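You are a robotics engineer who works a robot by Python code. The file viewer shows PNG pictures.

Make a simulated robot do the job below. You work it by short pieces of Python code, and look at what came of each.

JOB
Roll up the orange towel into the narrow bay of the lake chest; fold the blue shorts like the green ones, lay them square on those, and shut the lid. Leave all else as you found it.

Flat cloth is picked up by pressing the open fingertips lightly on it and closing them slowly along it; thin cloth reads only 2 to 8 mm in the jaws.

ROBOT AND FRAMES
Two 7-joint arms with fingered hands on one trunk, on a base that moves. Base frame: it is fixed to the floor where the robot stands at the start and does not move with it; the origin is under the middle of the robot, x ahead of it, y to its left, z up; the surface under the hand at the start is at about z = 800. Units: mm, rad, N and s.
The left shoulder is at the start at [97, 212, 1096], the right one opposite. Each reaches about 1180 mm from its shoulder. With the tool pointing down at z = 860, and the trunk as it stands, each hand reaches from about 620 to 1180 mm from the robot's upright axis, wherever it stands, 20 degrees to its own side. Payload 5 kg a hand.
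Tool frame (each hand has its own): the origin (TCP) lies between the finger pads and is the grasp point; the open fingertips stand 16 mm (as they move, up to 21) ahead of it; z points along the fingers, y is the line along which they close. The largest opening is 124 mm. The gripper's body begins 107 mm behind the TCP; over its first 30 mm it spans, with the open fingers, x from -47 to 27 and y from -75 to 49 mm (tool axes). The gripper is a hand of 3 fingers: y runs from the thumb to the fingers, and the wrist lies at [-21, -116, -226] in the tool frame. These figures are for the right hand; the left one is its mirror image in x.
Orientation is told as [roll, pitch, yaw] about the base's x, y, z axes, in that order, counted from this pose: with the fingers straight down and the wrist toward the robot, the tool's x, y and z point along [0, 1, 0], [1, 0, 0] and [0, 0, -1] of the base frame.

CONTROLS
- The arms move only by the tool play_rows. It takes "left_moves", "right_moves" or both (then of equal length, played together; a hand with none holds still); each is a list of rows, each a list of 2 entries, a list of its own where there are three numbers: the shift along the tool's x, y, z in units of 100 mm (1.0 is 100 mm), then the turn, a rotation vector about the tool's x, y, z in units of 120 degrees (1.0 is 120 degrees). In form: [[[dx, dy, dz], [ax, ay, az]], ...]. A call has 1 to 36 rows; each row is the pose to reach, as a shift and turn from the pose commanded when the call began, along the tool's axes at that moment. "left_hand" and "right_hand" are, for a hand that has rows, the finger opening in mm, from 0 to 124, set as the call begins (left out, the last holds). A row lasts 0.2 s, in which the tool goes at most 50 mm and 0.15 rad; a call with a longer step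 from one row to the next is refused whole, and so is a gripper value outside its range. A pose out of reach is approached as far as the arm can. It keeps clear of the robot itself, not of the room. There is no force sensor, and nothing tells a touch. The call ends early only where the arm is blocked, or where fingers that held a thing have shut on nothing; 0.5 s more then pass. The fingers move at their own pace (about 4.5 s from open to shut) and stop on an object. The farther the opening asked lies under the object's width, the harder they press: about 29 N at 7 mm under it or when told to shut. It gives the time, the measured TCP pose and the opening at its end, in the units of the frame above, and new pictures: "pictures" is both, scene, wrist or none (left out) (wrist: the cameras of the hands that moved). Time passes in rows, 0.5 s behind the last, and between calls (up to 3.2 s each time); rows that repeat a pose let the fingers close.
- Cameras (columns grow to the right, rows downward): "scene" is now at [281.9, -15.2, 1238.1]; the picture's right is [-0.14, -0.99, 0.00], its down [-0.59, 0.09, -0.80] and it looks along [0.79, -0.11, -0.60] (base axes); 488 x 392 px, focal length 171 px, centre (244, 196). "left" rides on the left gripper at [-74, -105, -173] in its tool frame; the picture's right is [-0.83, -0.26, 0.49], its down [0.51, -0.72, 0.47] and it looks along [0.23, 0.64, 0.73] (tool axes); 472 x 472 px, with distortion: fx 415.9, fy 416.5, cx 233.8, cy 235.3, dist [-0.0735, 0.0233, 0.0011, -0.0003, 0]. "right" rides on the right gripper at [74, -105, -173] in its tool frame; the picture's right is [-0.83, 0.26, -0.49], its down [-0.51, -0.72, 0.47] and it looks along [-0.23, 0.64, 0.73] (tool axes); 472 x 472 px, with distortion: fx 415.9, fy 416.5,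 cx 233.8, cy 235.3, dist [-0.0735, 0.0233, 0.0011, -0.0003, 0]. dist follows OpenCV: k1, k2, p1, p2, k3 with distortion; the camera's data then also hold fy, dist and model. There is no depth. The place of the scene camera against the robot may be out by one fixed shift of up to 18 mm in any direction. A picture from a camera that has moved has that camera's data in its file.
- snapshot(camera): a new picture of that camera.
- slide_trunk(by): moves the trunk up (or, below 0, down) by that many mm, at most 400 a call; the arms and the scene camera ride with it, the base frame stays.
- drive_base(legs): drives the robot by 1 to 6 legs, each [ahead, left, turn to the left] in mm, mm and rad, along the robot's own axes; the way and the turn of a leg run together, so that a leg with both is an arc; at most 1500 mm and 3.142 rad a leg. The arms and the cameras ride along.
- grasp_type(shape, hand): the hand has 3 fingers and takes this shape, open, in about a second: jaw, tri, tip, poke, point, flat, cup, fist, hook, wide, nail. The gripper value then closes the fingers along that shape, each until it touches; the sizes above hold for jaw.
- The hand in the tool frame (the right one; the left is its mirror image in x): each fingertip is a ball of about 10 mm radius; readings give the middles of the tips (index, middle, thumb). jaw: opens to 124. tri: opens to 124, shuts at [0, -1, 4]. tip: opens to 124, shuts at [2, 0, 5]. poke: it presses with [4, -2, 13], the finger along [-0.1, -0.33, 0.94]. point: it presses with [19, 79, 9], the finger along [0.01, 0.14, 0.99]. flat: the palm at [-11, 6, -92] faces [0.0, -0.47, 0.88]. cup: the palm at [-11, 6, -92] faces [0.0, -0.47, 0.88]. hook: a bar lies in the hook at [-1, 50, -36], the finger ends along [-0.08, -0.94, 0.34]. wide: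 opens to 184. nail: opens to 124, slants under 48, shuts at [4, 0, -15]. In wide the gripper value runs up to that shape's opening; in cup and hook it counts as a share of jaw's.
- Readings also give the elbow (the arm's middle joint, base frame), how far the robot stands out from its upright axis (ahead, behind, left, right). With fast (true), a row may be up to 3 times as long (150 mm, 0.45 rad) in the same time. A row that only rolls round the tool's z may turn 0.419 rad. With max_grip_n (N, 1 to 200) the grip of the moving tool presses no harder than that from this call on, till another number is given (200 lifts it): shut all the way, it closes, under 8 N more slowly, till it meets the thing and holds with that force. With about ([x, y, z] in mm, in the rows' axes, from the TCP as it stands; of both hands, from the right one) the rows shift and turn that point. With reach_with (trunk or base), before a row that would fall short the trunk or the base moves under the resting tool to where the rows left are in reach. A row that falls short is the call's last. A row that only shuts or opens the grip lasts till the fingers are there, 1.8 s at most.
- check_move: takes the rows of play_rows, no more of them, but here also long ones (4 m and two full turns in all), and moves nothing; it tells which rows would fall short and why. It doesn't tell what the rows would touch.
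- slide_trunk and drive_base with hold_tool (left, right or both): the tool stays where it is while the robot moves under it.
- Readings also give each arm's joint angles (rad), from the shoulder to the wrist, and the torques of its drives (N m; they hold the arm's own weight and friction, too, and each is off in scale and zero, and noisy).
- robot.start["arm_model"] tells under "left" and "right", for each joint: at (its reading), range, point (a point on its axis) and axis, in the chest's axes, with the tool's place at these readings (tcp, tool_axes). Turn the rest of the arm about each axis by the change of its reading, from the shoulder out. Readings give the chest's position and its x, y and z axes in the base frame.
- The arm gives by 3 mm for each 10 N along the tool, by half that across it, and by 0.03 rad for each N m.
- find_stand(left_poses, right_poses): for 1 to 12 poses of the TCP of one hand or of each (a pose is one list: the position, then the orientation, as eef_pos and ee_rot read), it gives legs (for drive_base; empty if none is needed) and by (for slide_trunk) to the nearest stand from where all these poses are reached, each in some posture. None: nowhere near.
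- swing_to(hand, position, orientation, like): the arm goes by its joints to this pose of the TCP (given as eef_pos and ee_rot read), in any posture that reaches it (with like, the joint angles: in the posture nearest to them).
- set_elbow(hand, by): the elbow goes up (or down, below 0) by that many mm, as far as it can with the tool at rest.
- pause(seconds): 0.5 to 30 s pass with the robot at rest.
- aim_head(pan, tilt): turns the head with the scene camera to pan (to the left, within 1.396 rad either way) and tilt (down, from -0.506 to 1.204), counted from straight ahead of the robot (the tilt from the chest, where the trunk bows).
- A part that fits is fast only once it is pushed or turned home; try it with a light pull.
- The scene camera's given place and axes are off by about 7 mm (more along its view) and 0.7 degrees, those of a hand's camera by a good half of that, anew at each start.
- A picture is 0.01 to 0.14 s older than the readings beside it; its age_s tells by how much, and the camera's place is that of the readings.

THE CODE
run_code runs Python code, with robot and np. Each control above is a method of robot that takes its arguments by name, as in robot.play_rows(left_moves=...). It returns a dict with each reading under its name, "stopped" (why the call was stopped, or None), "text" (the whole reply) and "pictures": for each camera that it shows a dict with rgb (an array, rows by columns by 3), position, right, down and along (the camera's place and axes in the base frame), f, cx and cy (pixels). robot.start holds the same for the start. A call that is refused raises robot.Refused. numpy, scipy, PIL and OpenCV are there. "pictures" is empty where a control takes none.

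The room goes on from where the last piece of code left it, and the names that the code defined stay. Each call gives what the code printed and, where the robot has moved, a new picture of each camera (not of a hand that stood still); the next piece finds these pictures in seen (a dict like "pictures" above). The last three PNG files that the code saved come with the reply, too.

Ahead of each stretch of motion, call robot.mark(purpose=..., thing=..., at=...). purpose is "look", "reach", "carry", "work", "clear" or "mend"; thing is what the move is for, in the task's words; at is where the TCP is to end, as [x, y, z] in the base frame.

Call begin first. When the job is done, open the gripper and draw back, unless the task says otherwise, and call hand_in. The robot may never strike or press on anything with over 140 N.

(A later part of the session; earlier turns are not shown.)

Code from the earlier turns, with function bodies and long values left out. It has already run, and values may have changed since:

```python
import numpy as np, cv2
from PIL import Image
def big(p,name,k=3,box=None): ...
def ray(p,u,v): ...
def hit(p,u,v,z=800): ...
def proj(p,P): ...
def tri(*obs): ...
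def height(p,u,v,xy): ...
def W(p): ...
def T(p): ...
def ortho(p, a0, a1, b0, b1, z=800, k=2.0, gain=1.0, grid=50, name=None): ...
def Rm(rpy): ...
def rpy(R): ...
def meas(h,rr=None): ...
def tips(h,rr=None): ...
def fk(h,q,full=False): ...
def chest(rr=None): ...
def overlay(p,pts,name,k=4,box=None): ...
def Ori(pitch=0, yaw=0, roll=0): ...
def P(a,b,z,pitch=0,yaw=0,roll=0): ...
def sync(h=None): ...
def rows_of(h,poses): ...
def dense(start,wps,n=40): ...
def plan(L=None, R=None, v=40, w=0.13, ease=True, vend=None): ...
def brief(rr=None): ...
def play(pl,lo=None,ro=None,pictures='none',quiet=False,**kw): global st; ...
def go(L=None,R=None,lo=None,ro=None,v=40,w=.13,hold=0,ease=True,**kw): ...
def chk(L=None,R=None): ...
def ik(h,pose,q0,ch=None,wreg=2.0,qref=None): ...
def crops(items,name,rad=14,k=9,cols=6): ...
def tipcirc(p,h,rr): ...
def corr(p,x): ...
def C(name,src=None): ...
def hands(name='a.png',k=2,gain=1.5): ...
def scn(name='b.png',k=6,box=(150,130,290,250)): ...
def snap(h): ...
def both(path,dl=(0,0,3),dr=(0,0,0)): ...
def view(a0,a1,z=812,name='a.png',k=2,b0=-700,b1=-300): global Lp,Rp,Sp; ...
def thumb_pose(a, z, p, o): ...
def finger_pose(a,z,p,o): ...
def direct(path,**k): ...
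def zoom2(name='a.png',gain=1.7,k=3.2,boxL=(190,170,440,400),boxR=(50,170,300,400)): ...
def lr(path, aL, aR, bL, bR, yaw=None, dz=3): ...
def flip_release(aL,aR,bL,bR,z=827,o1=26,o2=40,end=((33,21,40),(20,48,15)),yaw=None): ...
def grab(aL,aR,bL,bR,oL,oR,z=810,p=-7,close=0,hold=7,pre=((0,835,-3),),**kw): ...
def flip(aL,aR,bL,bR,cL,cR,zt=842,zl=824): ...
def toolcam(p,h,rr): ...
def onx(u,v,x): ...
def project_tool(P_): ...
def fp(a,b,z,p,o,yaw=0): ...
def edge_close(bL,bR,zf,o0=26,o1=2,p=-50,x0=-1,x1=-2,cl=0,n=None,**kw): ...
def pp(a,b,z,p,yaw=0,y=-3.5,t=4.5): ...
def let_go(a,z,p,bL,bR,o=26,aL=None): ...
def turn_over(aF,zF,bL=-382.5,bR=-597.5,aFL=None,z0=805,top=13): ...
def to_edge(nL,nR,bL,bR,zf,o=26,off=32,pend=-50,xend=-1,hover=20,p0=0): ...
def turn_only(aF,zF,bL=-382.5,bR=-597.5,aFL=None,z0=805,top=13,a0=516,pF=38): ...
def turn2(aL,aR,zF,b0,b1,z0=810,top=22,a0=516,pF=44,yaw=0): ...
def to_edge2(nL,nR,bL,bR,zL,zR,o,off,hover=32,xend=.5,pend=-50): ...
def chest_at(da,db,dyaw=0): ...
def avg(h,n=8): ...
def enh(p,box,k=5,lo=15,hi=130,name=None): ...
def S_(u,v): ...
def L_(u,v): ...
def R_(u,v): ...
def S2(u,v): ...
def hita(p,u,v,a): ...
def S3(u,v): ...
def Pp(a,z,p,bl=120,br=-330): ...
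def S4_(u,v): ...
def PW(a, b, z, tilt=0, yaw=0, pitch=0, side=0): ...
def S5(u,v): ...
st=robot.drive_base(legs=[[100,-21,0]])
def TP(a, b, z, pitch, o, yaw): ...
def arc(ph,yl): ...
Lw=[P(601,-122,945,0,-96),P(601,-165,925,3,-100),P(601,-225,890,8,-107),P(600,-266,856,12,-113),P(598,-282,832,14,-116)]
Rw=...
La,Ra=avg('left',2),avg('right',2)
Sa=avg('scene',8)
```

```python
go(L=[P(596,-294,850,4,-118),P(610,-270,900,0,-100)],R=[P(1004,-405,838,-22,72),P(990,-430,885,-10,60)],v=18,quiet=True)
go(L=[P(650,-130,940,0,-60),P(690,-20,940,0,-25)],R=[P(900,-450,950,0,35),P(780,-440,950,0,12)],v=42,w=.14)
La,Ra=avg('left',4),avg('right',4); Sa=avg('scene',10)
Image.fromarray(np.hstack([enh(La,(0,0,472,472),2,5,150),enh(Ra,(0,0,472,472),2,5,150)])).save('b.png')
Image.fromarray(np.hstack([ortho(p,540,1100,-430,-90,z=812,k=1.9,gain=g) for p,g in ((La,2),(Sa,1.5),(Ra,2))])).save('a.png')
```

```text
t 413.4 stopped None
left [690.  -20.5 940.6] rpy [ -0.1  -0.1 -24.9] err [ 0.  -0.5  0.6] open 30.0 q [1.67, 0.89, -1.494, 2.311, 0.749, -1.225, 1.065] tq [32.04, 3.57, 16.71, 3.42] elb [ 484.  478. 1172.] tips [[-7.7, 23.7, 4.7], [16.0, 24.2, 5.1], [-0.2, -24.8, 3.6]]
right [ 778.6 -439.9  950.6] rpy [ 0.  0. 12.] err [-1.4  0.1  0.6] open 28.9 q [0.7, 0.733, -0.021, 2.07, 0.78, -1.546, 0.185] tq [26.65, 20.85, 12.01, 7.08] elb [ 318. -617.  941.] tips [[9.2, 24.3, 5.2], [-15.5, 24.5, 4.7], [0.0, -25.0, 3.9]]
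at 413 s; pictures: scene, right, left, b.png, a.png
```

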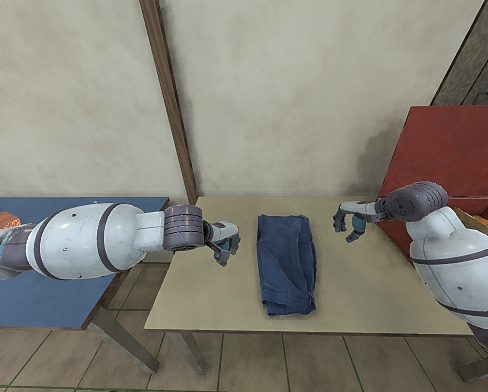

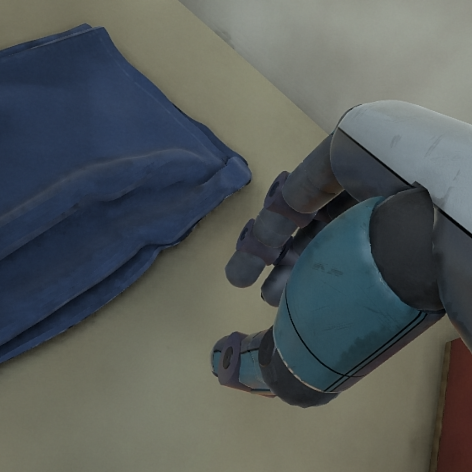

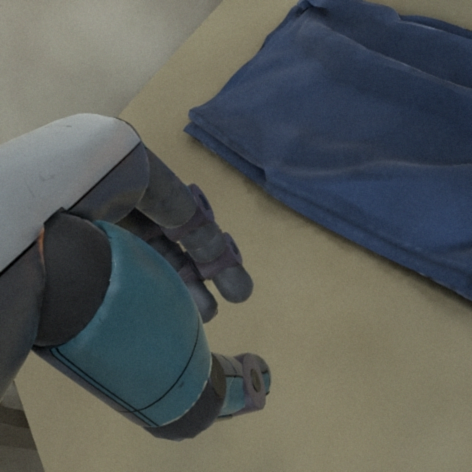

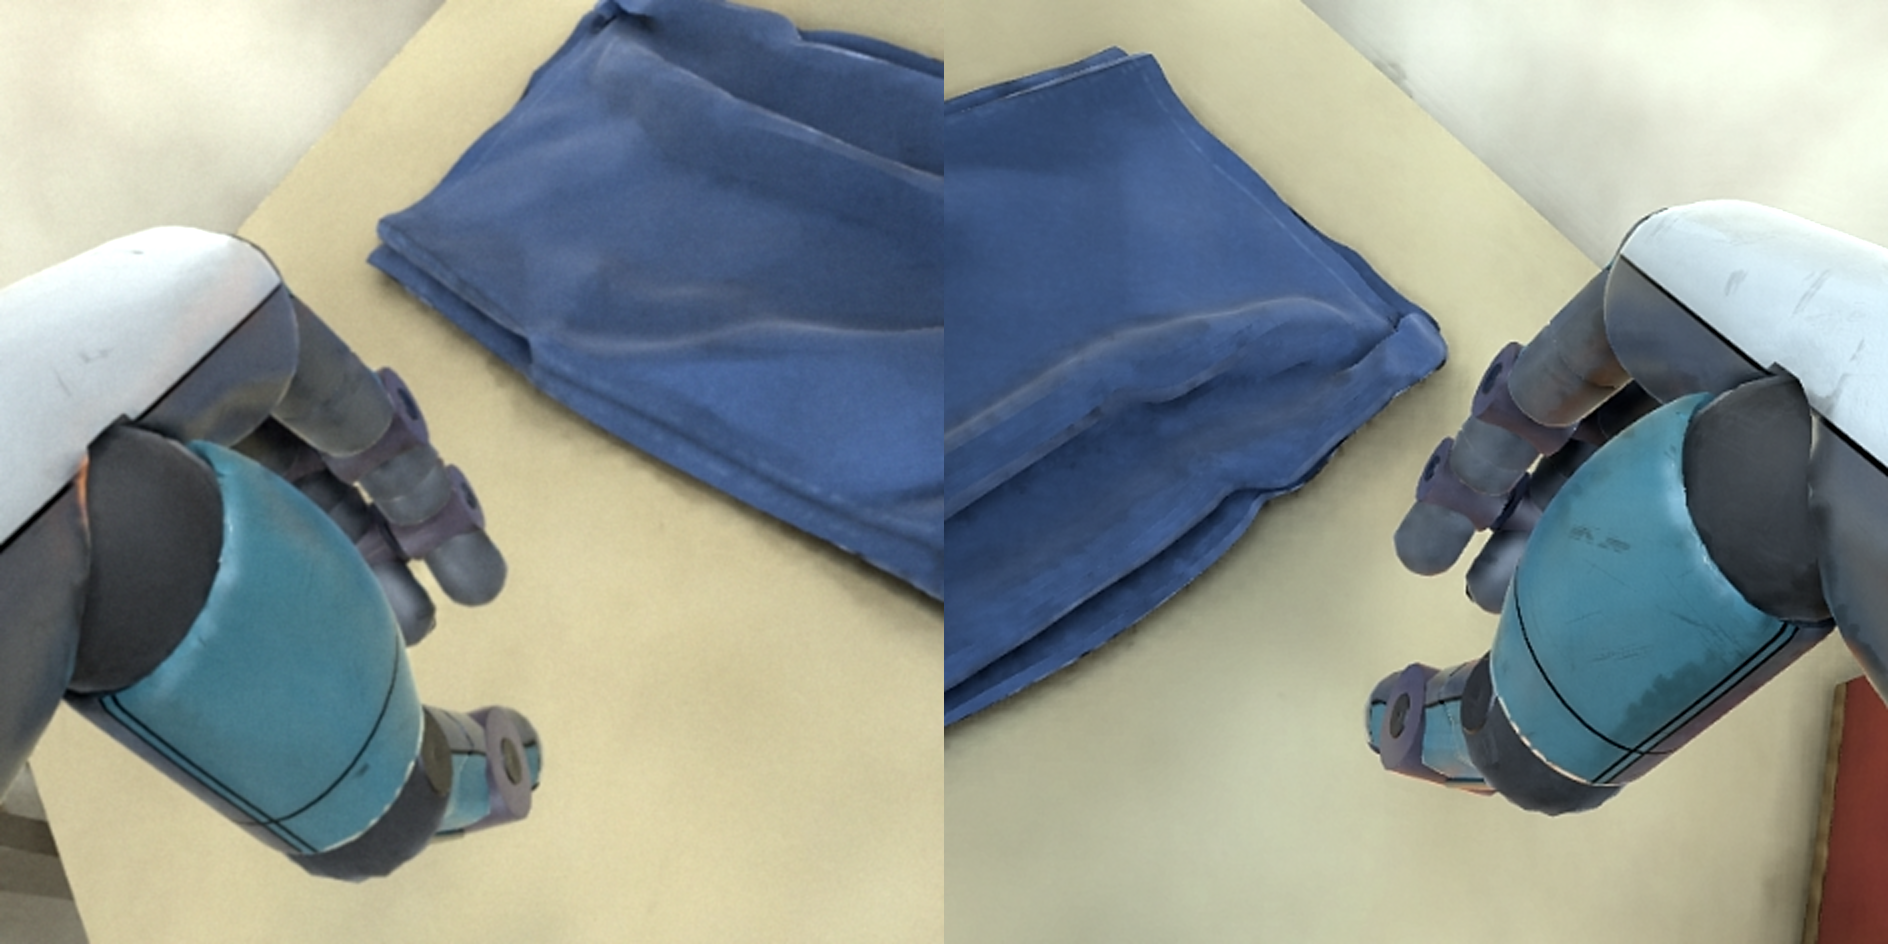

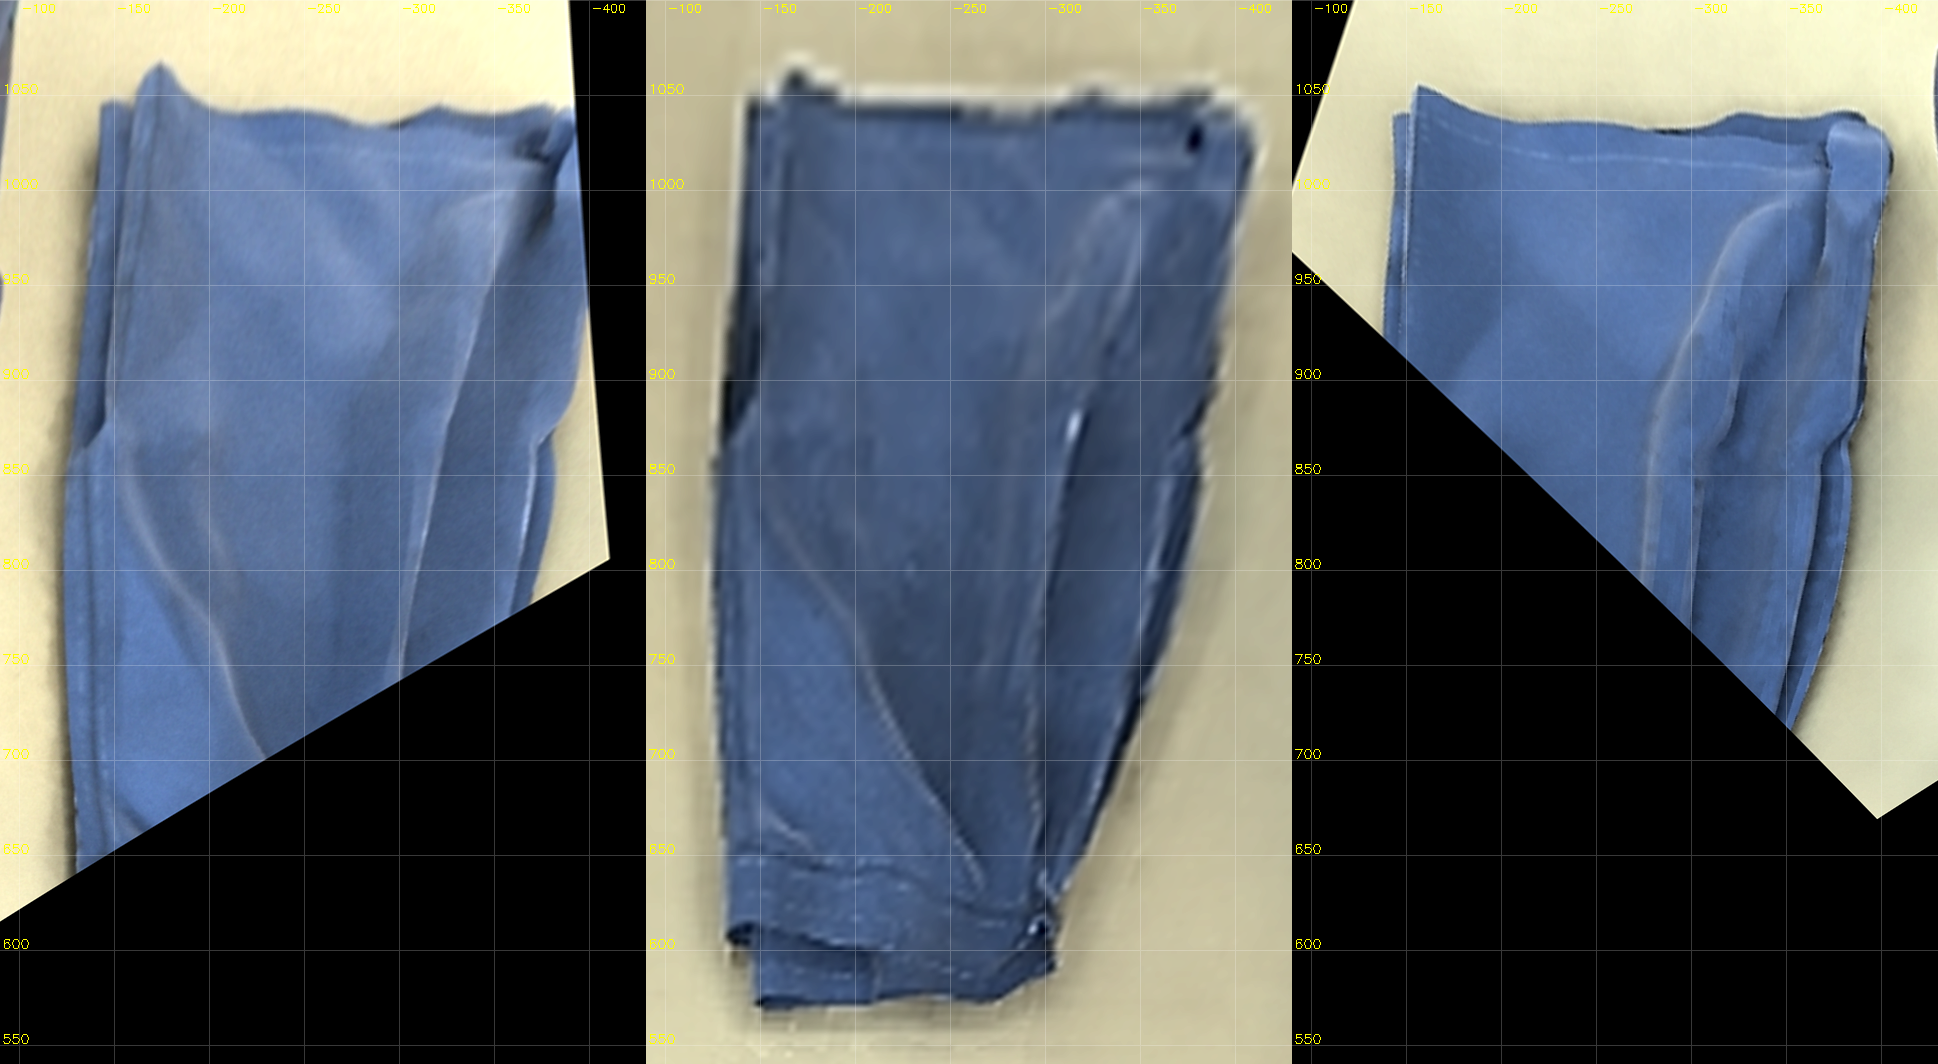

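```python
robot.mark(purpose='work',thing='blue shorts (smooth the ruck out)',at=W([835,-297,817]).tolist())
go(L=[P(770,-150,900,-2,-60),TP(835,-228,845,-6,14,-90)],R=[P(720,-470,965,0,5),P(680,-490,975,0,0)],lo=14,v=38,w=.14,quiet=True)
go(L=[TP(835,-228,812,-7,14,-90)],v=10,hold=0)
os_=np.minimum(14+5.2*np.arange(1,23),118)
pl={'left':[TP(835,-228,811.5,-np.degrees(np.arcsin(np.interp(o,[14,118],[4.5,4.0])/(o+21))),o,-90) for o in os_]}
play(pl,lo=118)
print([T(x).round().tolist() for x in tips('left')])
La,Ra=avg('left',2),avg('right',2)
Image.fromarray(np.hstack([enh(La,(0,0,472,472),2,5,150),enh(Ra,(0,0,472,472),2,5,150)])).save('b.png')
```

```text
t 417.6 stopped None
left [ 834.6 -245.5  818.3] rpy [  0.1  -6.9 -89.8] err [-0.4 -0.3  0.7] open 13.5 q [1.6, 0.337, -1.506, 1.372, 1.728, -0.812, -0.768] tq [44.71, -2.74, 17.87, 4.95] elb [ 603.  254. 1100.] tips [[-7.7, 15.6, 5.2], [16.9, 17.0, 5.2], [0.0, -17.7, 3.0]]
right [ 679.9 -490.1  975.7] rpy [ 0.1 -0.1  0.3] err [-0.1 -0.1  0.7] open 28.9 q [0.449, 0.775, 0.253, 2.295, 0.771, -1.644, 0.344] tq [17.71, 23.97, 11.53, 6.18] elb [ 230. -639.  939.] tips [[9.2, 24.3, 5.2], [-15.5, 24.5, 4.7], [0.0, -25.0, 3.9]]
t 422.0 stopped None
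left [ 834.8 -297.7  817.7] rpy [ -0.1  -1.9 -90. ] err [-0.2 -0.2  0.7] open 108.3 q [1.648, 0.208, -1.559, 1.285, 1.669, -0.845, -0.665] tq [45.74, -5.2, 17.92, 4.43] elb [ 623.  194. 1115.] tips [[-9.0, 62.3, 3.8], [16.3, 62.3, 4.6], [-0.2, -67.1, 3.5]]
right [ 679.8 -489.9  975.7] rpy [ 0.1 -0.1 -0.2] err [-0.2  0.1  0.7] open 28.9 q [0.449, 0.773, 0.251, 2.297, 0.764, -1.648, 0.353] tq [17.28, 23.9, 11.72, 6.12] elb [ 230. -639.  939.] tips [[9.2, 24.3, 5.2], [-15.5, 24.5, 4.7], [0.0, -25.0, 3.9]]
[[826.0, -360.0, 816.0], [851.0, -360.0, 815.0], [835.0, -231.0, 812.0]]
at 422 s; pictures: scene, right, left, b.png
```

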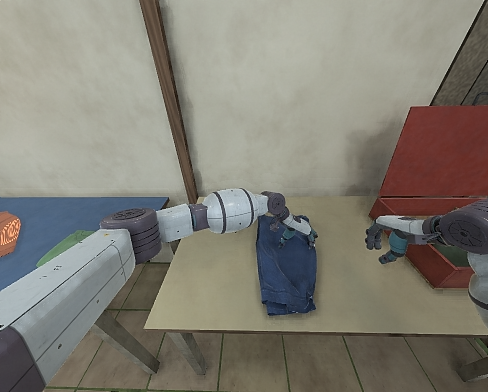

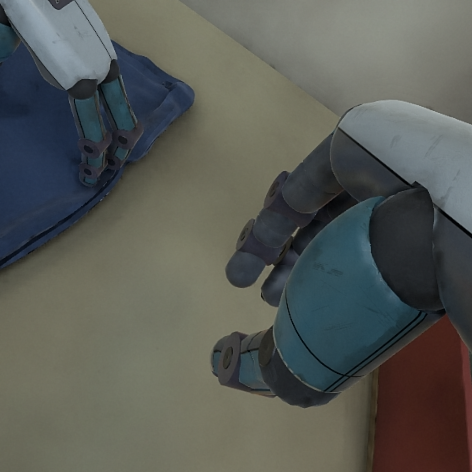

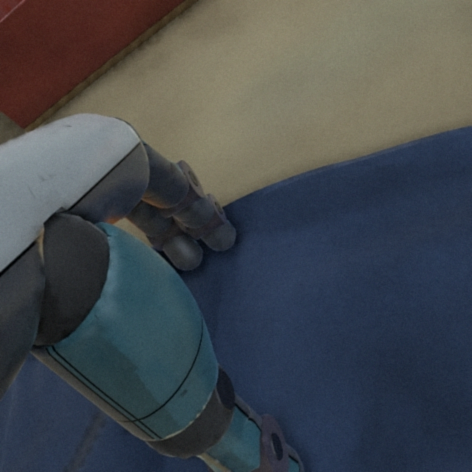

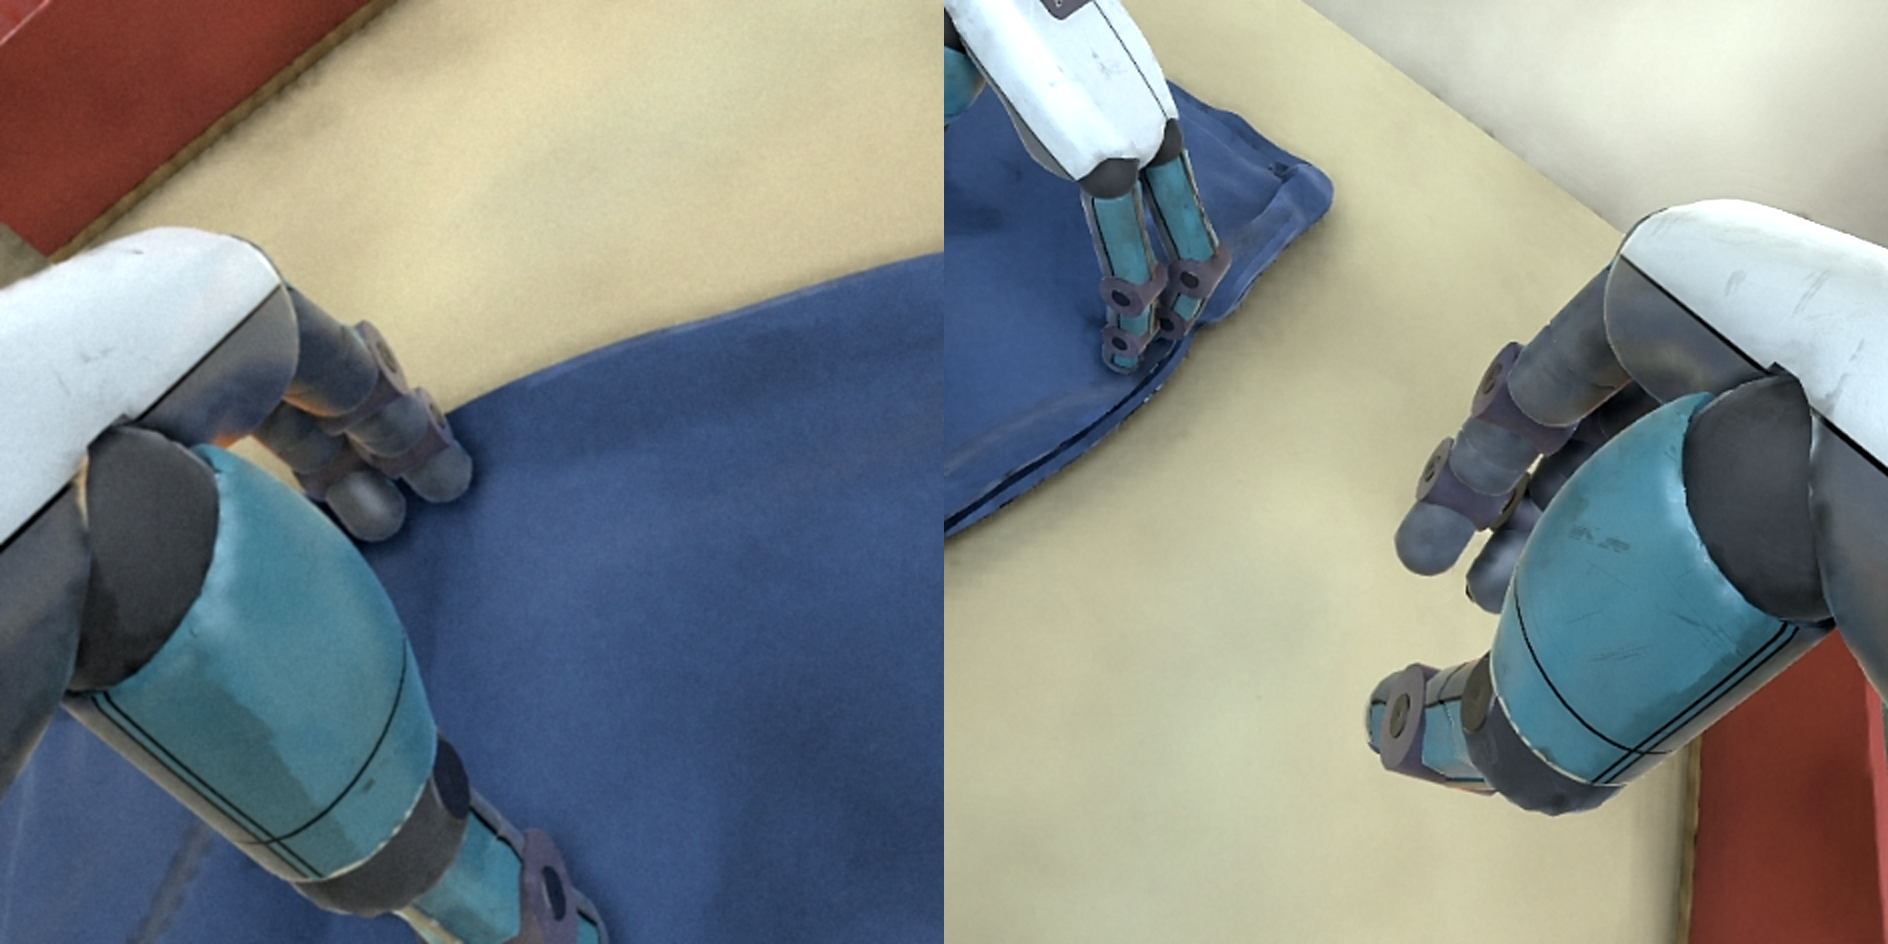

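```python
q=np.array(st['left_joint angles'])
for a,b,z,p,y in [(700,-240,900,0,-45),(600,-222,870,-5,0),(595,-222,816,-6,0),(595,-222,816,-6,-10),(680,-225,960,0,0),(850,-225,1050,5,0),(1000,-222,960,15,0),(1075,-222,850,20,0),(1075,-222,850,30,0),(1045,-222,850,30,0)]:
    q,e,pts=ik('left',P(a,b,z,p,y),q); print(a,b,z,p,y,q.round(2),round(e,1),T(pts[3]).round())
ch=chest_at(0,-250)
for a,b,z,p,y in [(850,-225,1050,5,0),(1000,-222,960,15,0),(1075,-222,850,30,0),(1075,-222,850,40,0)]:
    q,e,pts=ik('left',P(a,b,z,p,y),q,ch=ch); print('shift',a,b,z,p,y,q.round(2),round(e,1),T(pts[3]).round())
r=chk([P(800,-280,880,0,-85),P(690,-240,900,-3,-45),P(600,-222,870,-5,0),P(595,-222,816,-6,0),P(680,-225,960,0,0),P(850,-225,1050,5,0),P(1000,-222,960,15,0),P(1075,-222,850,25,0)])
```

```text
700 -240 900 0 -45 [ 1.42  0.4  -1.3   2.02  0.69 -1.31  0.69] 0.0 [ 560.  285. 1036.]
600 -222 870 -5 0 [ 1.17  0.25 -1.37  2.22  0.07 -1.96  1.4 ] 0.0 [501. 214. 933.]
595 -222 816 -6 0 [ 1.12  0.28 -1.45  2.17 -0.01 -1.87  1.44] 0.0 [481. 228. 919.]
595 -222 816 -6 -10 [ 1.16  0.34 -1.47  2.2   0.04 -1.73  1.35] 0.0 [488. 255. 935.]
680 -225 960 0 0 [ 1.34  0.21 -1.19  2.11  0.37 -1.99  1.32] 0.0 [560. 197. 997.]
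850 -225 1050 5 0 [ 1.54  0.14 -1.    1.69  0.57 -1.86  1.07] 0.0 [ 614.  166. 1085.]
1000 -222 960 15 0 [ 1.61 -0.01 -0.98  1.01  0.64 -1.55  0.78] 0.0 [ 628.   94. 1118.]
1075 -222 850 20 0 [ 1.74 -0.3  -0.92  0.16  0.69 -1.14  0.46] 15.6 [ 617.  -41. 1185.]
1075 -222 850 30 0 [ 1.75 -0.29 -0.88  0.16  0.73 -1.24  0.43] 46.6 [ 620.  -34. 1188.]
1045 -222 850 30 0 [ 1.74 -0.3  -0.87  0.16  0.72 -1.28  0.43] 25.2 [ 618.  -39. 1187.]
shift 850 -225 1050 5 0 [ 2.01 -0.13 -0.87  0.05  0.81 -1.62  0.11] 259.1 [ 647. -207. 1307.]
shift 1000 -222 960 15 0 [ 1.9  -0.09 -0.87  0.05  0.83 -1.37  0.1 ] 110.7 [ 650. -189. 1255.]
shift 1075 -222 850 30 0 [ 1.76 -0.04 -0.87  0.16  0.82 -1.3   0.15] 6.3 [ 645. -164. 1186.]
shift 1075 -222 850 40 0 [ 1.76 -0.03 -0.87  0.16  0.84 -1.41  0.15] 39.8 [ 646. -162. 1187.]
left hand would fall short: row 8 (row 8: the arm is stretched; short by 41.0 mm and 0.052 rad; the last pose is in reach with the trunk moved by -150.0 mm; with reach_with the robot looks for a place from which the rows are in reach)
left fingertips at the last pose, as now bent (base frame): [[1093.0, -368.0, 819.0], [1096.0, -343.0, 819.0], [978.0, -345.0, 875.0]]
at 422 s; pictures: scene
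```

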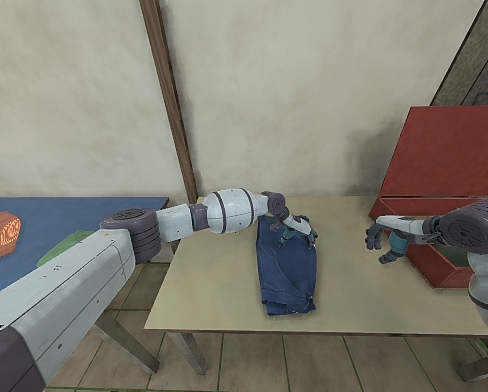

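```python
print(T(np.array(list(st['robot x, y, heading'][:2])+[0])), T(chest()[0]))
q0=np.array([1.35,.82,-.95,2.02,.69,-1.48,.96])
for da,db in [(0,-200),(-20,-280),(0,-280),(0,-350),(20,-350),(0,-420)]:
    ch=chest_at(da,db); q=q0.copy(); print('--',da,db)
    for a,b,z,p,y in [(600,-222,870,-5,0),(595,-222,816,-6,0),(680,-225,960,0,0),(850,-225,1050,5,0),(1000,-222,960,15,0),(1080,-222,850,22,0)]:
        q,e,pts=ik('left',P(a,b,z,p,y),q,ch=ch); print(a,z,p,q.round(2),round(e,1),T(pts[3]).round())
print('right'); 
for da,db in [(0,0),(-15,0),(0,-60)]:
    ch=chest_at(da,db); q=q0.copy(); print('--',da,db)
    for a,b,z,p,y in [(600,-222,870,-5,0),(595,-222,816,-6,0),(680,-225,960,0,0),(850,-225,1050,5,0),(1000,-222,960,15,0),(1080,-222,850,22,0)]:
        q,e,pts=ik('right',P(a,b,z,p,y),q,ch=ch); print(a,z,p,q.round(2),round(e,1),T(pts[3]).round())
```

```text
[114.69 -89.     0.  ] [ 159.94  -87.44 1282.5 ]
-- 0 -200
600 870 -5 [ 1.04  0.74 -1.2   2.48  0.15 -1.74  1.31] 0.0 [402. 224. 976.]
595 816 -6 [ 0.97  0.76 -1.26  2.42  0.02 -1.63  1.34] 0.0 [377. 231. 965.]
680 960 0 [ 1.24  0.66 -1.01  2.36  0.51 -1.82  1.21] 0.0 [ 476.  197. 1019.]
850 1050 5 [ 1.48  0.51 -0.9   1.9   0.73 -1.78  0.96] 0.0 [ 560.  141. 1085.]
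1000 960 15 [ 1.55  0.33 -0.94  1.27  0.76 -1.57  0.67] 0.0 [ 602.   56. 1098.]
1080 850 22 [ 1.65  0.05 -0.94  0.53  0.79 -1.31  0.37] 0.1 [ 634.  -73. 1133.]
-- -20 -280
600 870 -5 [ 1.01  0.95 -1.1   2.49  0.24 -1.54  1.28] 0.0 [ 332.  219. 1031.]
595 816 -6 [ 0.93  0.95 -1.15  2.43  0.1  -1.45  1.31] 0.0 [ 311.  218. 1016.]
680 960 0 [ 1.24  0.86 -0.96  2.35  0.61 -1.65  1.15] 0.0 [ 408.  192. 1061.]
850 1050 5 [ 1.5   0.66 -0.9   1.88  0.82 -1.67  0.88] 0.0 [ 510.  122. 1109.]
1000 960 15 [ 1.58  0.42 -0.96  1.22  0.84 -1.5   0.58] 0.0 [ 573.   19. 1116.]
1080 850 22 [ 1.71  0.07 -0.96  0.34  0.87 -1.23  0.21] 0.2 [ 621. -144. 1160.]
-- 0 -280
600 870 -5 [ 1.04  0.96 -1.16  2.49  0.24 -1.54  1.31] 12.8 [ 356.  221. 1039.]
595 816 -6 [ 0.95  0.98 -1.22  2.46  0.07 -1.46  1.36] 0.0 [ 330.  224. 1026.]
680 960 0 [ 1.26  0.89 -1.01  2.4   0.61 -1.65  1.2 ] 0.0 [ 425.  202. 1073.]
850 1050 5 [ 1.51  0.7  -0.93  1.94  0.84 -1.67  0.93] 0.0 [ 523.  135. 1117.]
1000 960 15 [ 1.58  0.47 -0.99  1.3   0.87 -1.51  0.64] 0.0 [ 585.   38. 1116.]
1080 850 22 [ 1.64  0.18 -1.01  0.61  0.89 -1.3   0.33] 0.1 [ 629.  -91. 1131.]
-- 0 -350
600 870 -5 [ 1.02  1.18 -1.13  2.49  0.3  -1.32  1.32] 14.6 [ 302.  207. 1109.]
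595 816 -6 [ 0.92  1.17 -1.19  2.47  0.11 -1.28  1.38] 0.0 [ 286.  204. 1091.]
680 960 0 [ 1.26  1.09 -1.    2.41  0.69 -1.47  1.16] 0.0 [ 367.  188. 1125.]
850 1050 5 [ 1.53  0.85 -0.96  1.94  0.93 -1.57  0.88] 0.0 [ 484.  117. 1143.]
1000 960 15 [ 1.6   0.57 -1.03  1.31  0.95 -1.46  0.58] 0.0 [ 566.   13. 1131.]
1080 850 22 [ 1.65  0.27 -1.05  0.62  0.97 -1.28  0.26] 0.0 [ 622. -121. 1136.]
-- 20 -350
600 870 -5 [ 1.05  1.2  -1.19  2.49  0.31 -1.3   1.34] 30.1 [ 322.  210. 1118.]
595 816 -6 [ 0.95  1.19 -1.26  2.49  0.08 -1.28  1.43] 3.2 [ 305.  208. 1101.]
680 960 0 [ 1.29  1.13 -1.06  2.45  0.69 -1.47  1.21] 0.0 [ 379.  196. 1138.]
850 1050 5 [ 1.55  0.89 -0.99  2.    0.95 -1.56  0.92] 0.0 [ 494.  130. 1154.]
1000 960 15 [ 1.6   0.62 -1.06  1.38  0.98 -1.45  0.63] 0.0 [ 576.   31. 1135.]
1080 850 22 [ 1.63  0.35 -1.09  0.78  1.   -1.31  0.35] 0.0 [ 630.  -86. 1126.]
-- 0 -420
600 870 -5 [ 1.    1.39 -1.13  2.49  0.32 -1.11  1.34] 3.5 [ 246.  171. 1185.]
595 816 -6 [ 0.92  1.35 -1.19  2.44  0.14 -1.07  1.41] 0.0 [ 246.  166. 1162.]
680 960 0 [ 1.25  1.28 -1.    2.38  0.76 -1.29  1.1 ] 0.0 [ 305.  156. 1177.]
850 1050 5 [ 1.54  0.98 -0.97  1.92  1.   -1.47  0.8 ] 0.0 [ 443.   88. 1166.]
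1000 960 15 [ 1.61  0.66 -1.05  1.29  1.02 -1.4   0.5 ] 0.0 [ 547.  -21. 1145.]
1080 850 22 [ 1.67  0.33 -1.07  0.57  1.04 -1.26  0.17] 0.1 [ 618. -162. 1144.]
right
-- 0 0
600 870 -5 [ 1.05  0.96 -1.17  2.49  0.24 -1.57  1.34] 15.7 [ 375. -668. 1038.]
595 816 -6 [ 0.96  0.97 -1.24  2.47  0.06 -1.49  1.39] 0.0 [ 348. -673. 1025.]
680 960 0 [ 1.26  0.91 -1.01  2.41  0.61 -1.65  1.23] 0.0 [ 434. -656. 1078.]
850 1050 5 [ 1.51  0.73 -0.93  1.95  0.85 -1.67  0.95] 0.0 [ 529. -591. 1120.]
1000 960 15 [ 1.57  0.49 -0.99  1.32  0.87 -1.51  0.66] 0.0 [ 591. -491. 1116.]
1080 850 22 [ 1.63  0.22 -1.01  0.65  0.9  -1.32  0.36] 0.0 [ 632. -367. 1126.]
-- -15 0
600 870 -5 [ 1.01  0.95 -1.12  2.49  0.23 -1.57  1.31] 4.0 [ 354. -667. 1031.]
595 816 -6 [ 0.93  0.96 -1.18  2.44  0.08 -1.48  1.35] 0.0 [ 332. -668. 1017.]
680 960 0 [ 1.24  0.89 -0.97  2.38  0.61 -1.66  1.19] 0.0 [ 421. -649. 1067.]
850 1050 5 [ 1.5   0.7  -0.9   1.91  0.83 -1.68  0.91] 0.0 [ 519. -580. 1112.]
1000 960 15 [ 1.57  0.45 -0.96  1.26  0.85 -1.51  0.62] 0.0 [ 582. -477. 1114.]
1080 850 22 [ 1.67  0.15 -0.97  0.5   0.87 -1.28  0.29] 0.1 [ 625. -336. 1141.]
-- 0 -60
600 870 -5 [ 1.03  0.78 -1.18  2.49  0.16 -1.72  1.33] 2.0 [ 405. -670.  986.]
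595 816 -6 [ 0.96  0.8  -1.25  2.44  0.02 -1.62  1.36] 0.0 [ 379. -676.  974.]
680 960 0 [ 1.24  0.73 -1.    2.38  0.53 -1.8   1.22] 0.0 [ 473. -651. 1030.]
850 1050 5 [ 1.48  0.58 -0.89  1.93  0.76 -1.77  0.97] 0.0 [ 558. -593. 1091.]
1000 960 15 [ 1.55  0.38 -0.94  1.3   0.78 -1.57  0.68] 0.0 [ 604. -503. 1100.]
1080 850 22 [ 1.63  0.12 -0.95  0.6   0.81 -1.33  0.39] 0.1 [ 636. -381. 1125.]
at 422 s; pictures: none, as the robot has not moved
```

```python
robot.mark(purpose='reach',thing='blue shorts (waistband, to fold it over)',at=W([640,-215,905]).tolist())
go(L=[P(835,-295,860,0,-88),P(760,-150,915,0,-50),P(675,55,905,0,0)],R=[P(685,-488,990,0,0),P(700,-480,1010,0,0),P(720,-470,1030,0,0)],lo=70,v=[22,42,42],w=.14,quiet=True)
st=robot.set_elbow(hand='right',by=150); sync('right'); print(st['stopped'])
st=robot.drive_base(legs=[[-28,-270,0]]); sync(); brief(); print(st['robot x, y, heading'])
La=avg('left',4); Sa=avg('scene',10)
enh(La,(0,0,472,472),2,5,150,'b.png')
Image.fromarray(np.hstack([ortho(p,540,1100,-430,-90,z=812,k=1.9,gain=g) for p,g in ((La,2),(Sa,1.5))])).save('a.png')
```

```text
STOPPED stopped in row 6 (left hand): the held thing left the tool; the commanded pose is now the measured one
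t 424.0 stopped stopped in row 6 (left hand): the held thing left the tool; the commanded pose is now the measured one
left [ 784.6 -198.7  897.4] rpy [ -0.2   0.  -62.7] err [ 109.6 -253.7   -7.6] open 69.1 q [1.808, 0.494, -1.665, 1.791, 1.203, -0.803, 0.29] tq [42.1, -2.53, 19.95, 1.69] elb [ 603.  325. 1191.] tips [[-9.6, 45.1, 5.1], [14.4, 44.4, 5.5], [0.7, -44.8, 2.3]]
right [ 694.5 -481.6 1004.2] rpy [ 0.1  0.  -0.2] err [-25.5 -11.6 -25.8] open 28.9 q [0.55, 0.798, 0.201, 2.283, 0.787, -1.698, 0.387] tq [20.09, 24.66, 11.82, 5.56] elb [ 263. -645.  952.] tips [[9.2, 24.3, 5.2], [-15.5, 24.5, 4.7], [0.0, -25.0, 3.9]]
Traceback (most recent call last):
  File "code128", line 3, in <module>
    go(L=[P(835,-295,860,0,-88),P(760,-150,915,0,-50),P(675,55,905,0,0)],R=[P(685,-488,990,0,0),P(700,-480,1010,0,0),P(720,-470,1030,0,0)],lo=70,v=[22,42,42],w=.14,quiet=True)
    ~~^^^^^^^^^^^^^^^^^^^^^^^^^^^^^^^^^^^^^^^^^^^^^^^^^^^^^^^^^^^^^^^^^^^^^^^^^^^^^^^^^^^^^^^^^^^^^^^^^^^^^^^^^^^^^^^^^^^^^^^^^^^^^^^^^^^^^^^^^^^^^^^^^^^^^^^^^^^^^^^^^^^^^^^^^
  File "code9", line 67, in go
    return play(pl,lo,ro,**kw)
  File "code9", line 61, in play
    raise RuntimeError('stopped: '+str(rr['stopped']))
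RuntimeError: stopped: stopped in row 6 (left hand): the held thing left the tool; the commanded pose is now the measured one
at 424 s; pictures: scene, right, left
```

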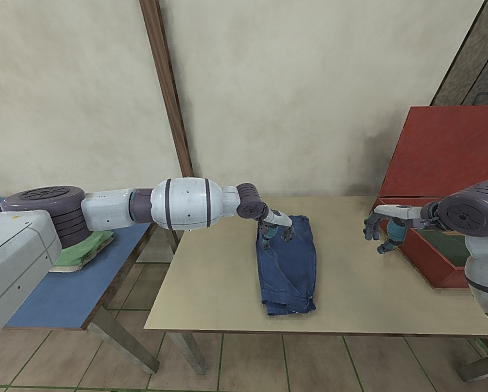

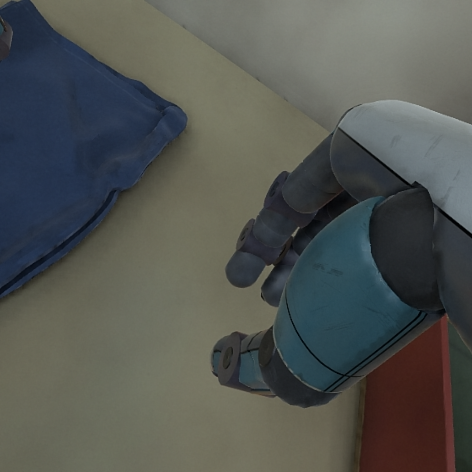

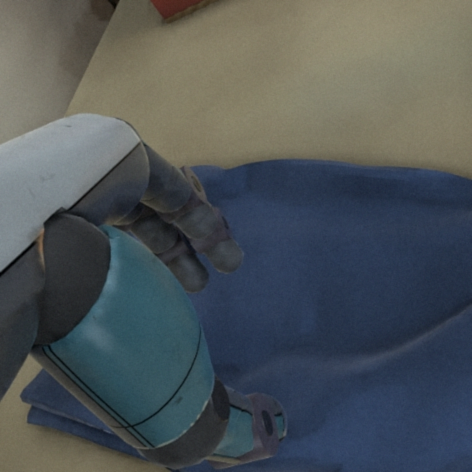

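```python
go(L=[P(675,55,905,0,0)],R=[P(720,-470,1030,0,0)],lo=70,v=42,w=.14,quiet=True)
st=robot.set_elbow(hand='right',by=150); sync('right'); print(st['stopped'])
st=robot.drive_base(legs=[[-28,-270,0]]); sync(); brief(); print(st['robot x, y, heading'])
La=avg('left',4); Sa=avg('scene',10)
enh(La,(0,0,472,472),2,5,150,'b.png')
Image.fromarray(np.hstack([ortho(p,540,1100,-430,-90,z=812,k=1.9,gain=g) for p,g in ((La,2),(Sa,1.5))])).save('a.png')
```

```text
None
t 431.4 stopped None
left [ 649.7 -208.8  905.2] rpy [-0.1  0.1 -0.4] err [0. 0. 0.] open 69.1 q [1.637, 0.976, -1.578, 2.372, 0.578, -1.412, 1.47] tq [29.01, 3.6, 15.1, 4.77] elb [ 427.  242. 1171.] tips [[-9.4, 43.2, 5.6], [14.4, 44.4, 5.5], [0.7, -44.8, 2.3]]
right [ 691.9 -734.1 1029.6] rpy [ 0.2  0.  -0.6] err [0. 0. 0.] open 28.9 q [0.674, 1.178, -0.098, 2.244, 0.956, -1.435, 0.675] tq [21.21, 27.3, 16.86, 2.28] elb [ 239. -999. 1103.] tips [[9.2, 24.3, 5.2], [-15.5, 24.5, 4.7], [0.0, -25.0, 3.9]]
[44.9, -360.1, -0.112]
at 431 s; pictures: scene, right, left, b.png, a.png
```

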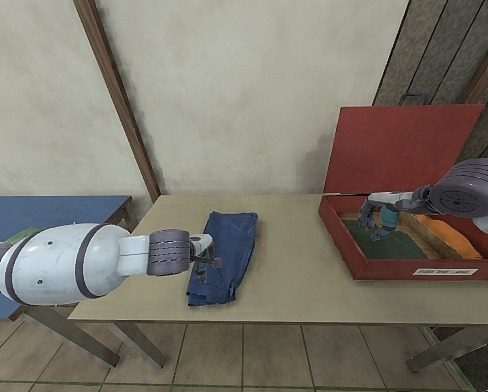

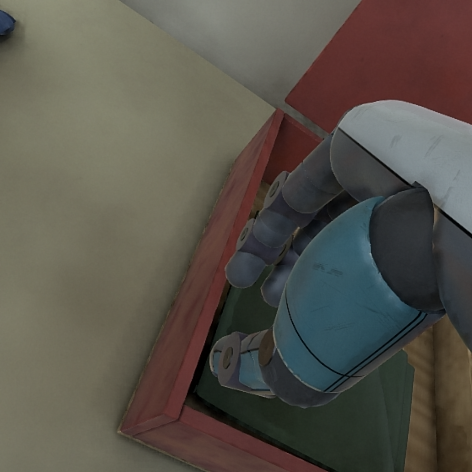

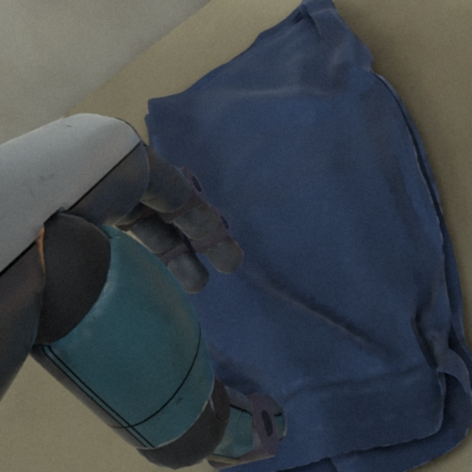

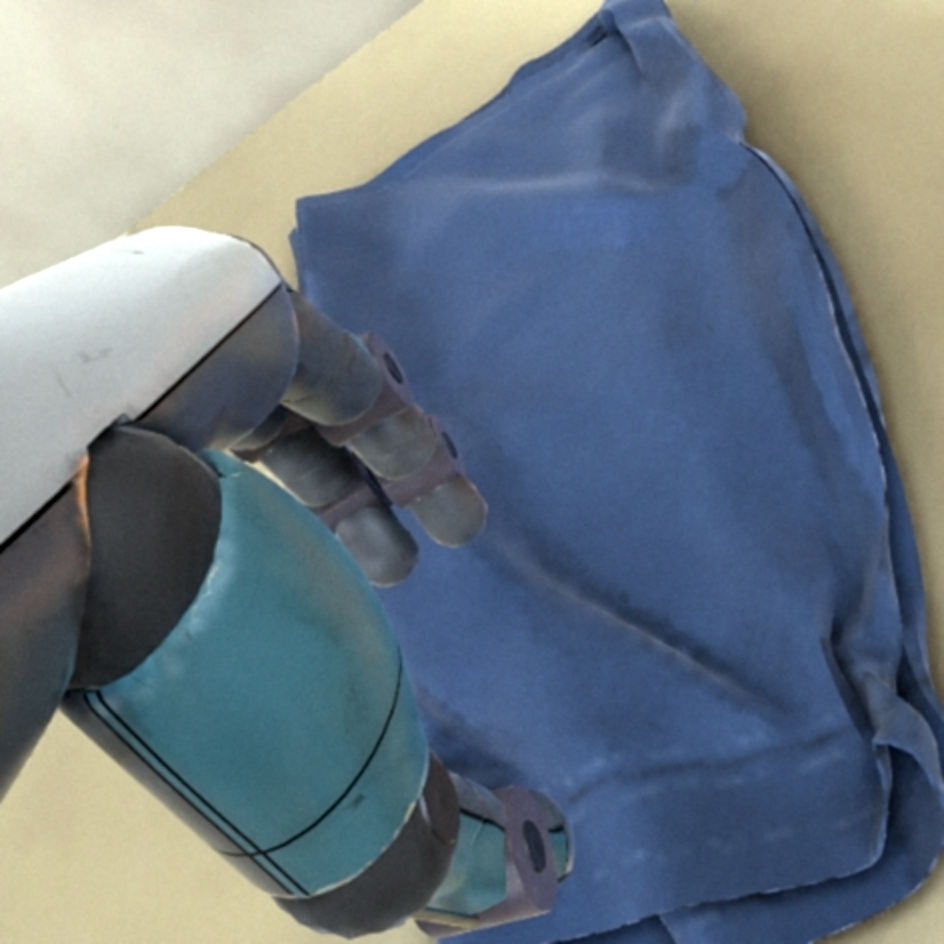

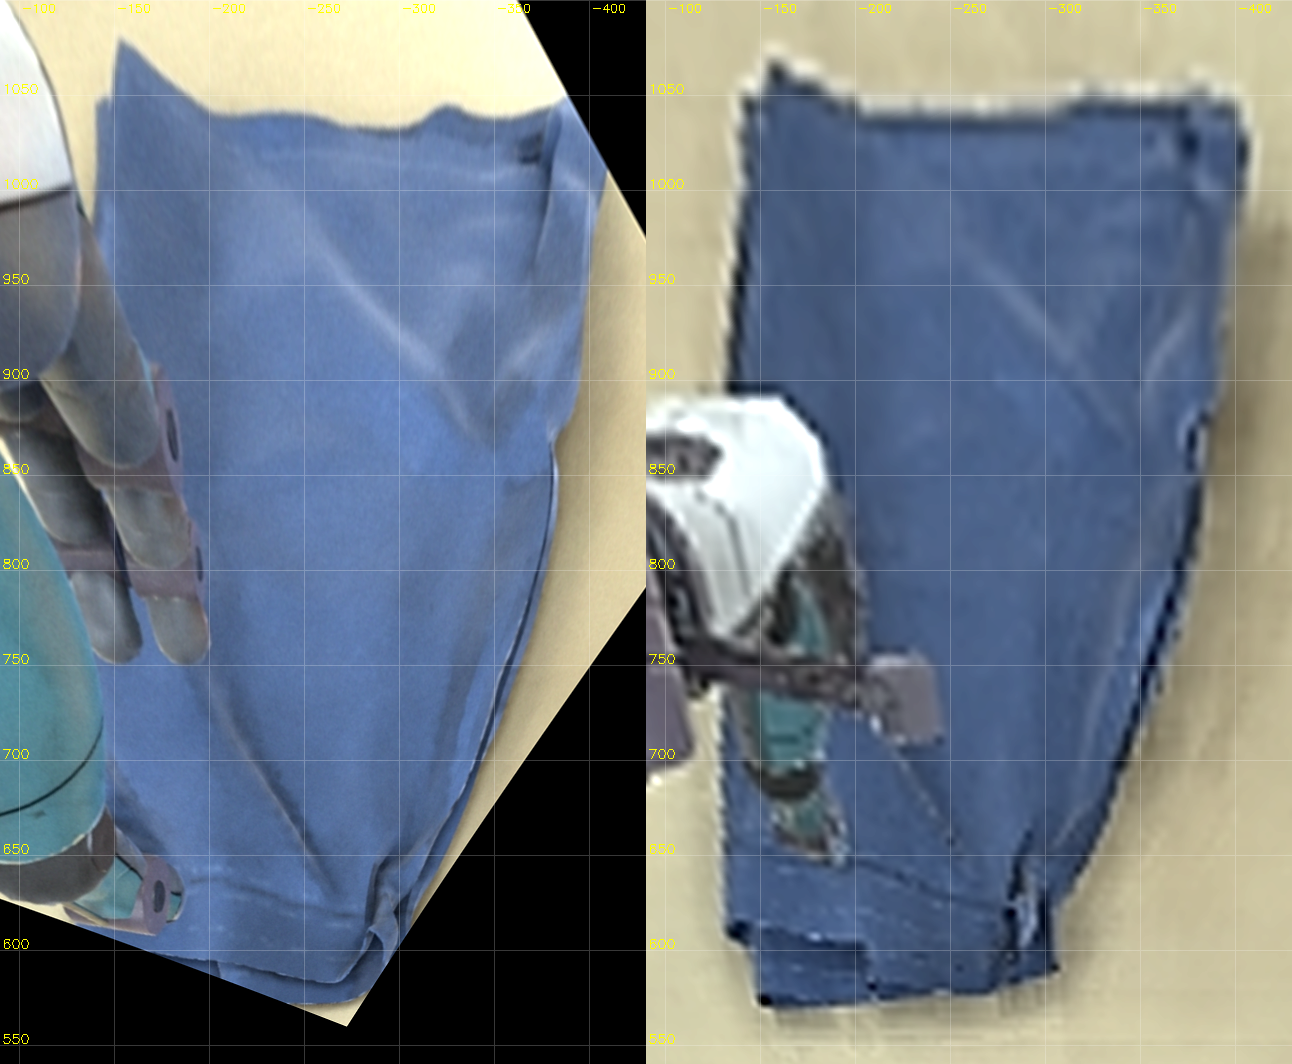

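```python
robot.mark(purpose='reach',thing='blue shorts (waistband, to fold it over)',at=W([606,-224,813]).tolist())
go(L=[P(612,-222,850,-4,0),P(606,-224,828,-5,0),P(606,-224,812.5,-5,0)],lo=80,v=[25,14,8],hold=1)
print([T(x).round().tolist() for x in tips('left')])
L0=avg('left',2); enh(L0,(100,130,472,472),2.4,5,140,'a.png');
```

```text
t 433.6 stopped None
left [ 606.1 -224.5  816.5] rpy [-0.2 -4.4 -0.1] err [ 0.1 -0.5  4. ] open 80.2 q [1.463, 0.934, -1.698, 2.381, 0.22, -1.421, 1.613] tq [22.29, 6.62, 9.47, 6.03] elb [ 415.  230. 1113.] tips [[-8.9, 49.4, 5.2], [16.4, 49.5, 5.1], [1.1, -49.9, 4.1]]
right [ 691.6 -733.5 1029.5] rpy [ 0.2  0.  -0.6] err [-0.3  0.6 -0.1] open 28.9 q [0.674, 1.178, -0.098, 2.243, 0.956, -1.435, 0.675] tq [21.61, 27.64, 16.38, 1.94] elb [ 239. -999. 1103.] tips [[9.2, 24.3, 5.2], [-15.5, 24.5, 4.7], [0.0, -25.0, 3.9]]
[[656.0, -233.0, 815.0], [656.0, -208.0, 815.0], [557.0, -223.0, 809.0]]
at 434 s; pictures: scene, left, a.png
```

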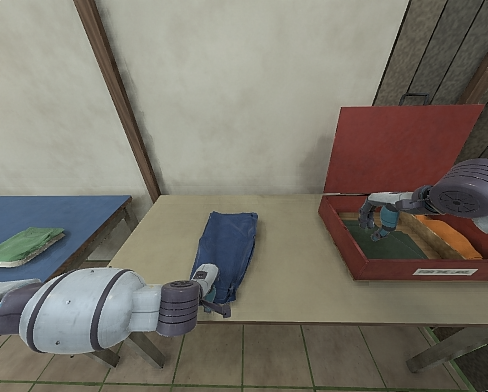

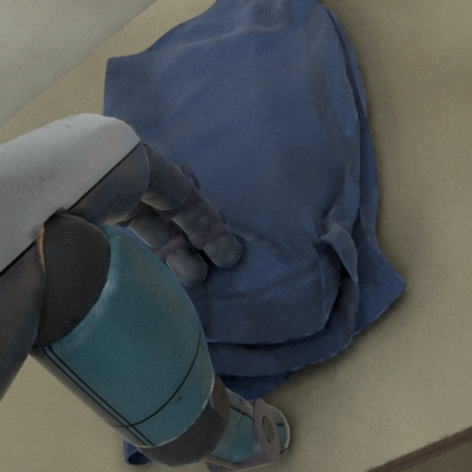

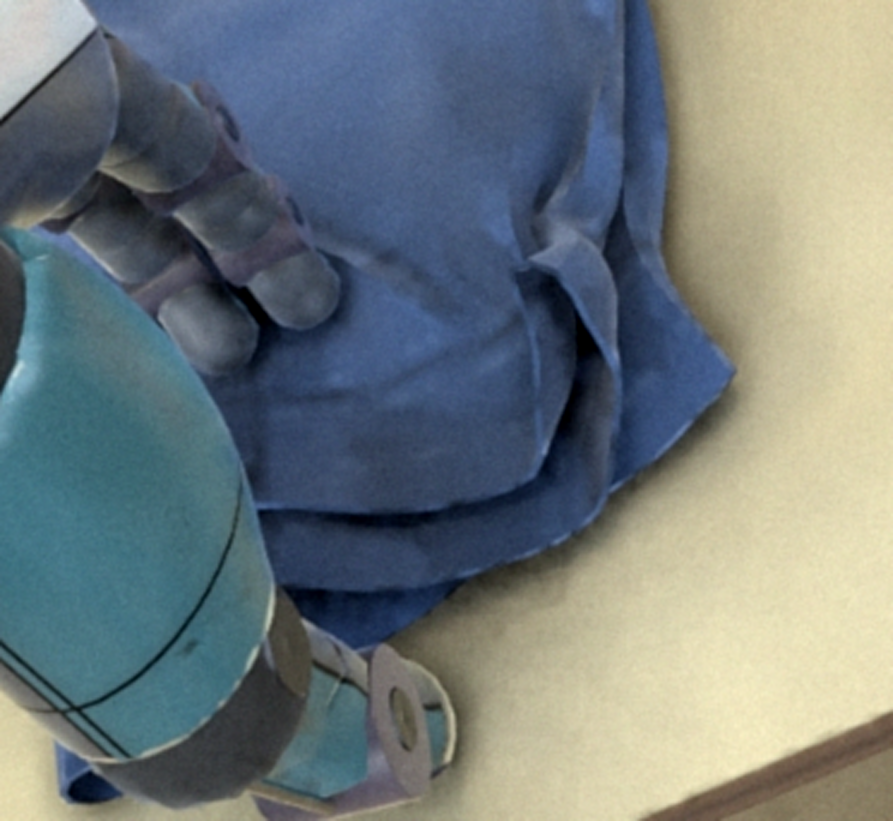

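```python
Sa=avg('scene',10)
X,e=tri((La,875/2,742/2),(L0,318.8,241.7)); print(T(X),e)
X,e=tri((La,872/2,672/2),(L0,100+565/2.4,130+228/2.4)); print(T(X),e)
for z in (810,825,840): print(z,T(hit(L0,318.8,241.7,z)).round(),T(hit(L0,100+605/2.4,130+505/2.4,z)).round(),T(hit(L0,100+618/2.4,130+370/2.4,z)).round())
print('bottom corner',T(hit(L0,100+735/2.4,130+372/2.4,805)).round())
Image.fromarray(np.hstack([enh(L0,(280,180,420,370),5,5,130),enh(Sa,(215,275,253,313),25,10,150)])).save('a.png')
q=np.array(st['left_joint angles'])
for t in [(640,-258,830,-15,80,10),(596,-303,812,-12,80,10)]:
    q,e,pts=ik('left',TP(*t),q); print(q.round(2),round(e,1),T(pts[3]).round())
```

```text
[ 603.25 -284.44  843.5 ] [0.5, 0.5]
[ 626.34 -294.28  819.8 ] [0.0, 0.0]
810 [ 631. -282.  810.] [ 573. -275.  810.] [ 597. -289.  810.]
825 [ 618. -284.  825.] [ 566. -277.  825.] [ 588. -290.  825.]
840 [ 606. -285.  840.] [ 559. -279.  840.] [ 578. -290.  840.]
bottom corner [ 587. -308.  805.]
[ 1.48  0.78 -1.65  2.27  0.11 -1.61  1.72] 0.0 [ 464.  178. 1094.]
[ 1.43  0.68 -1.67  2.28  0.11 -1.72  1.76] 0.0 [ 480.  140. 1062.]
at 434 s; pictures: a.png
```

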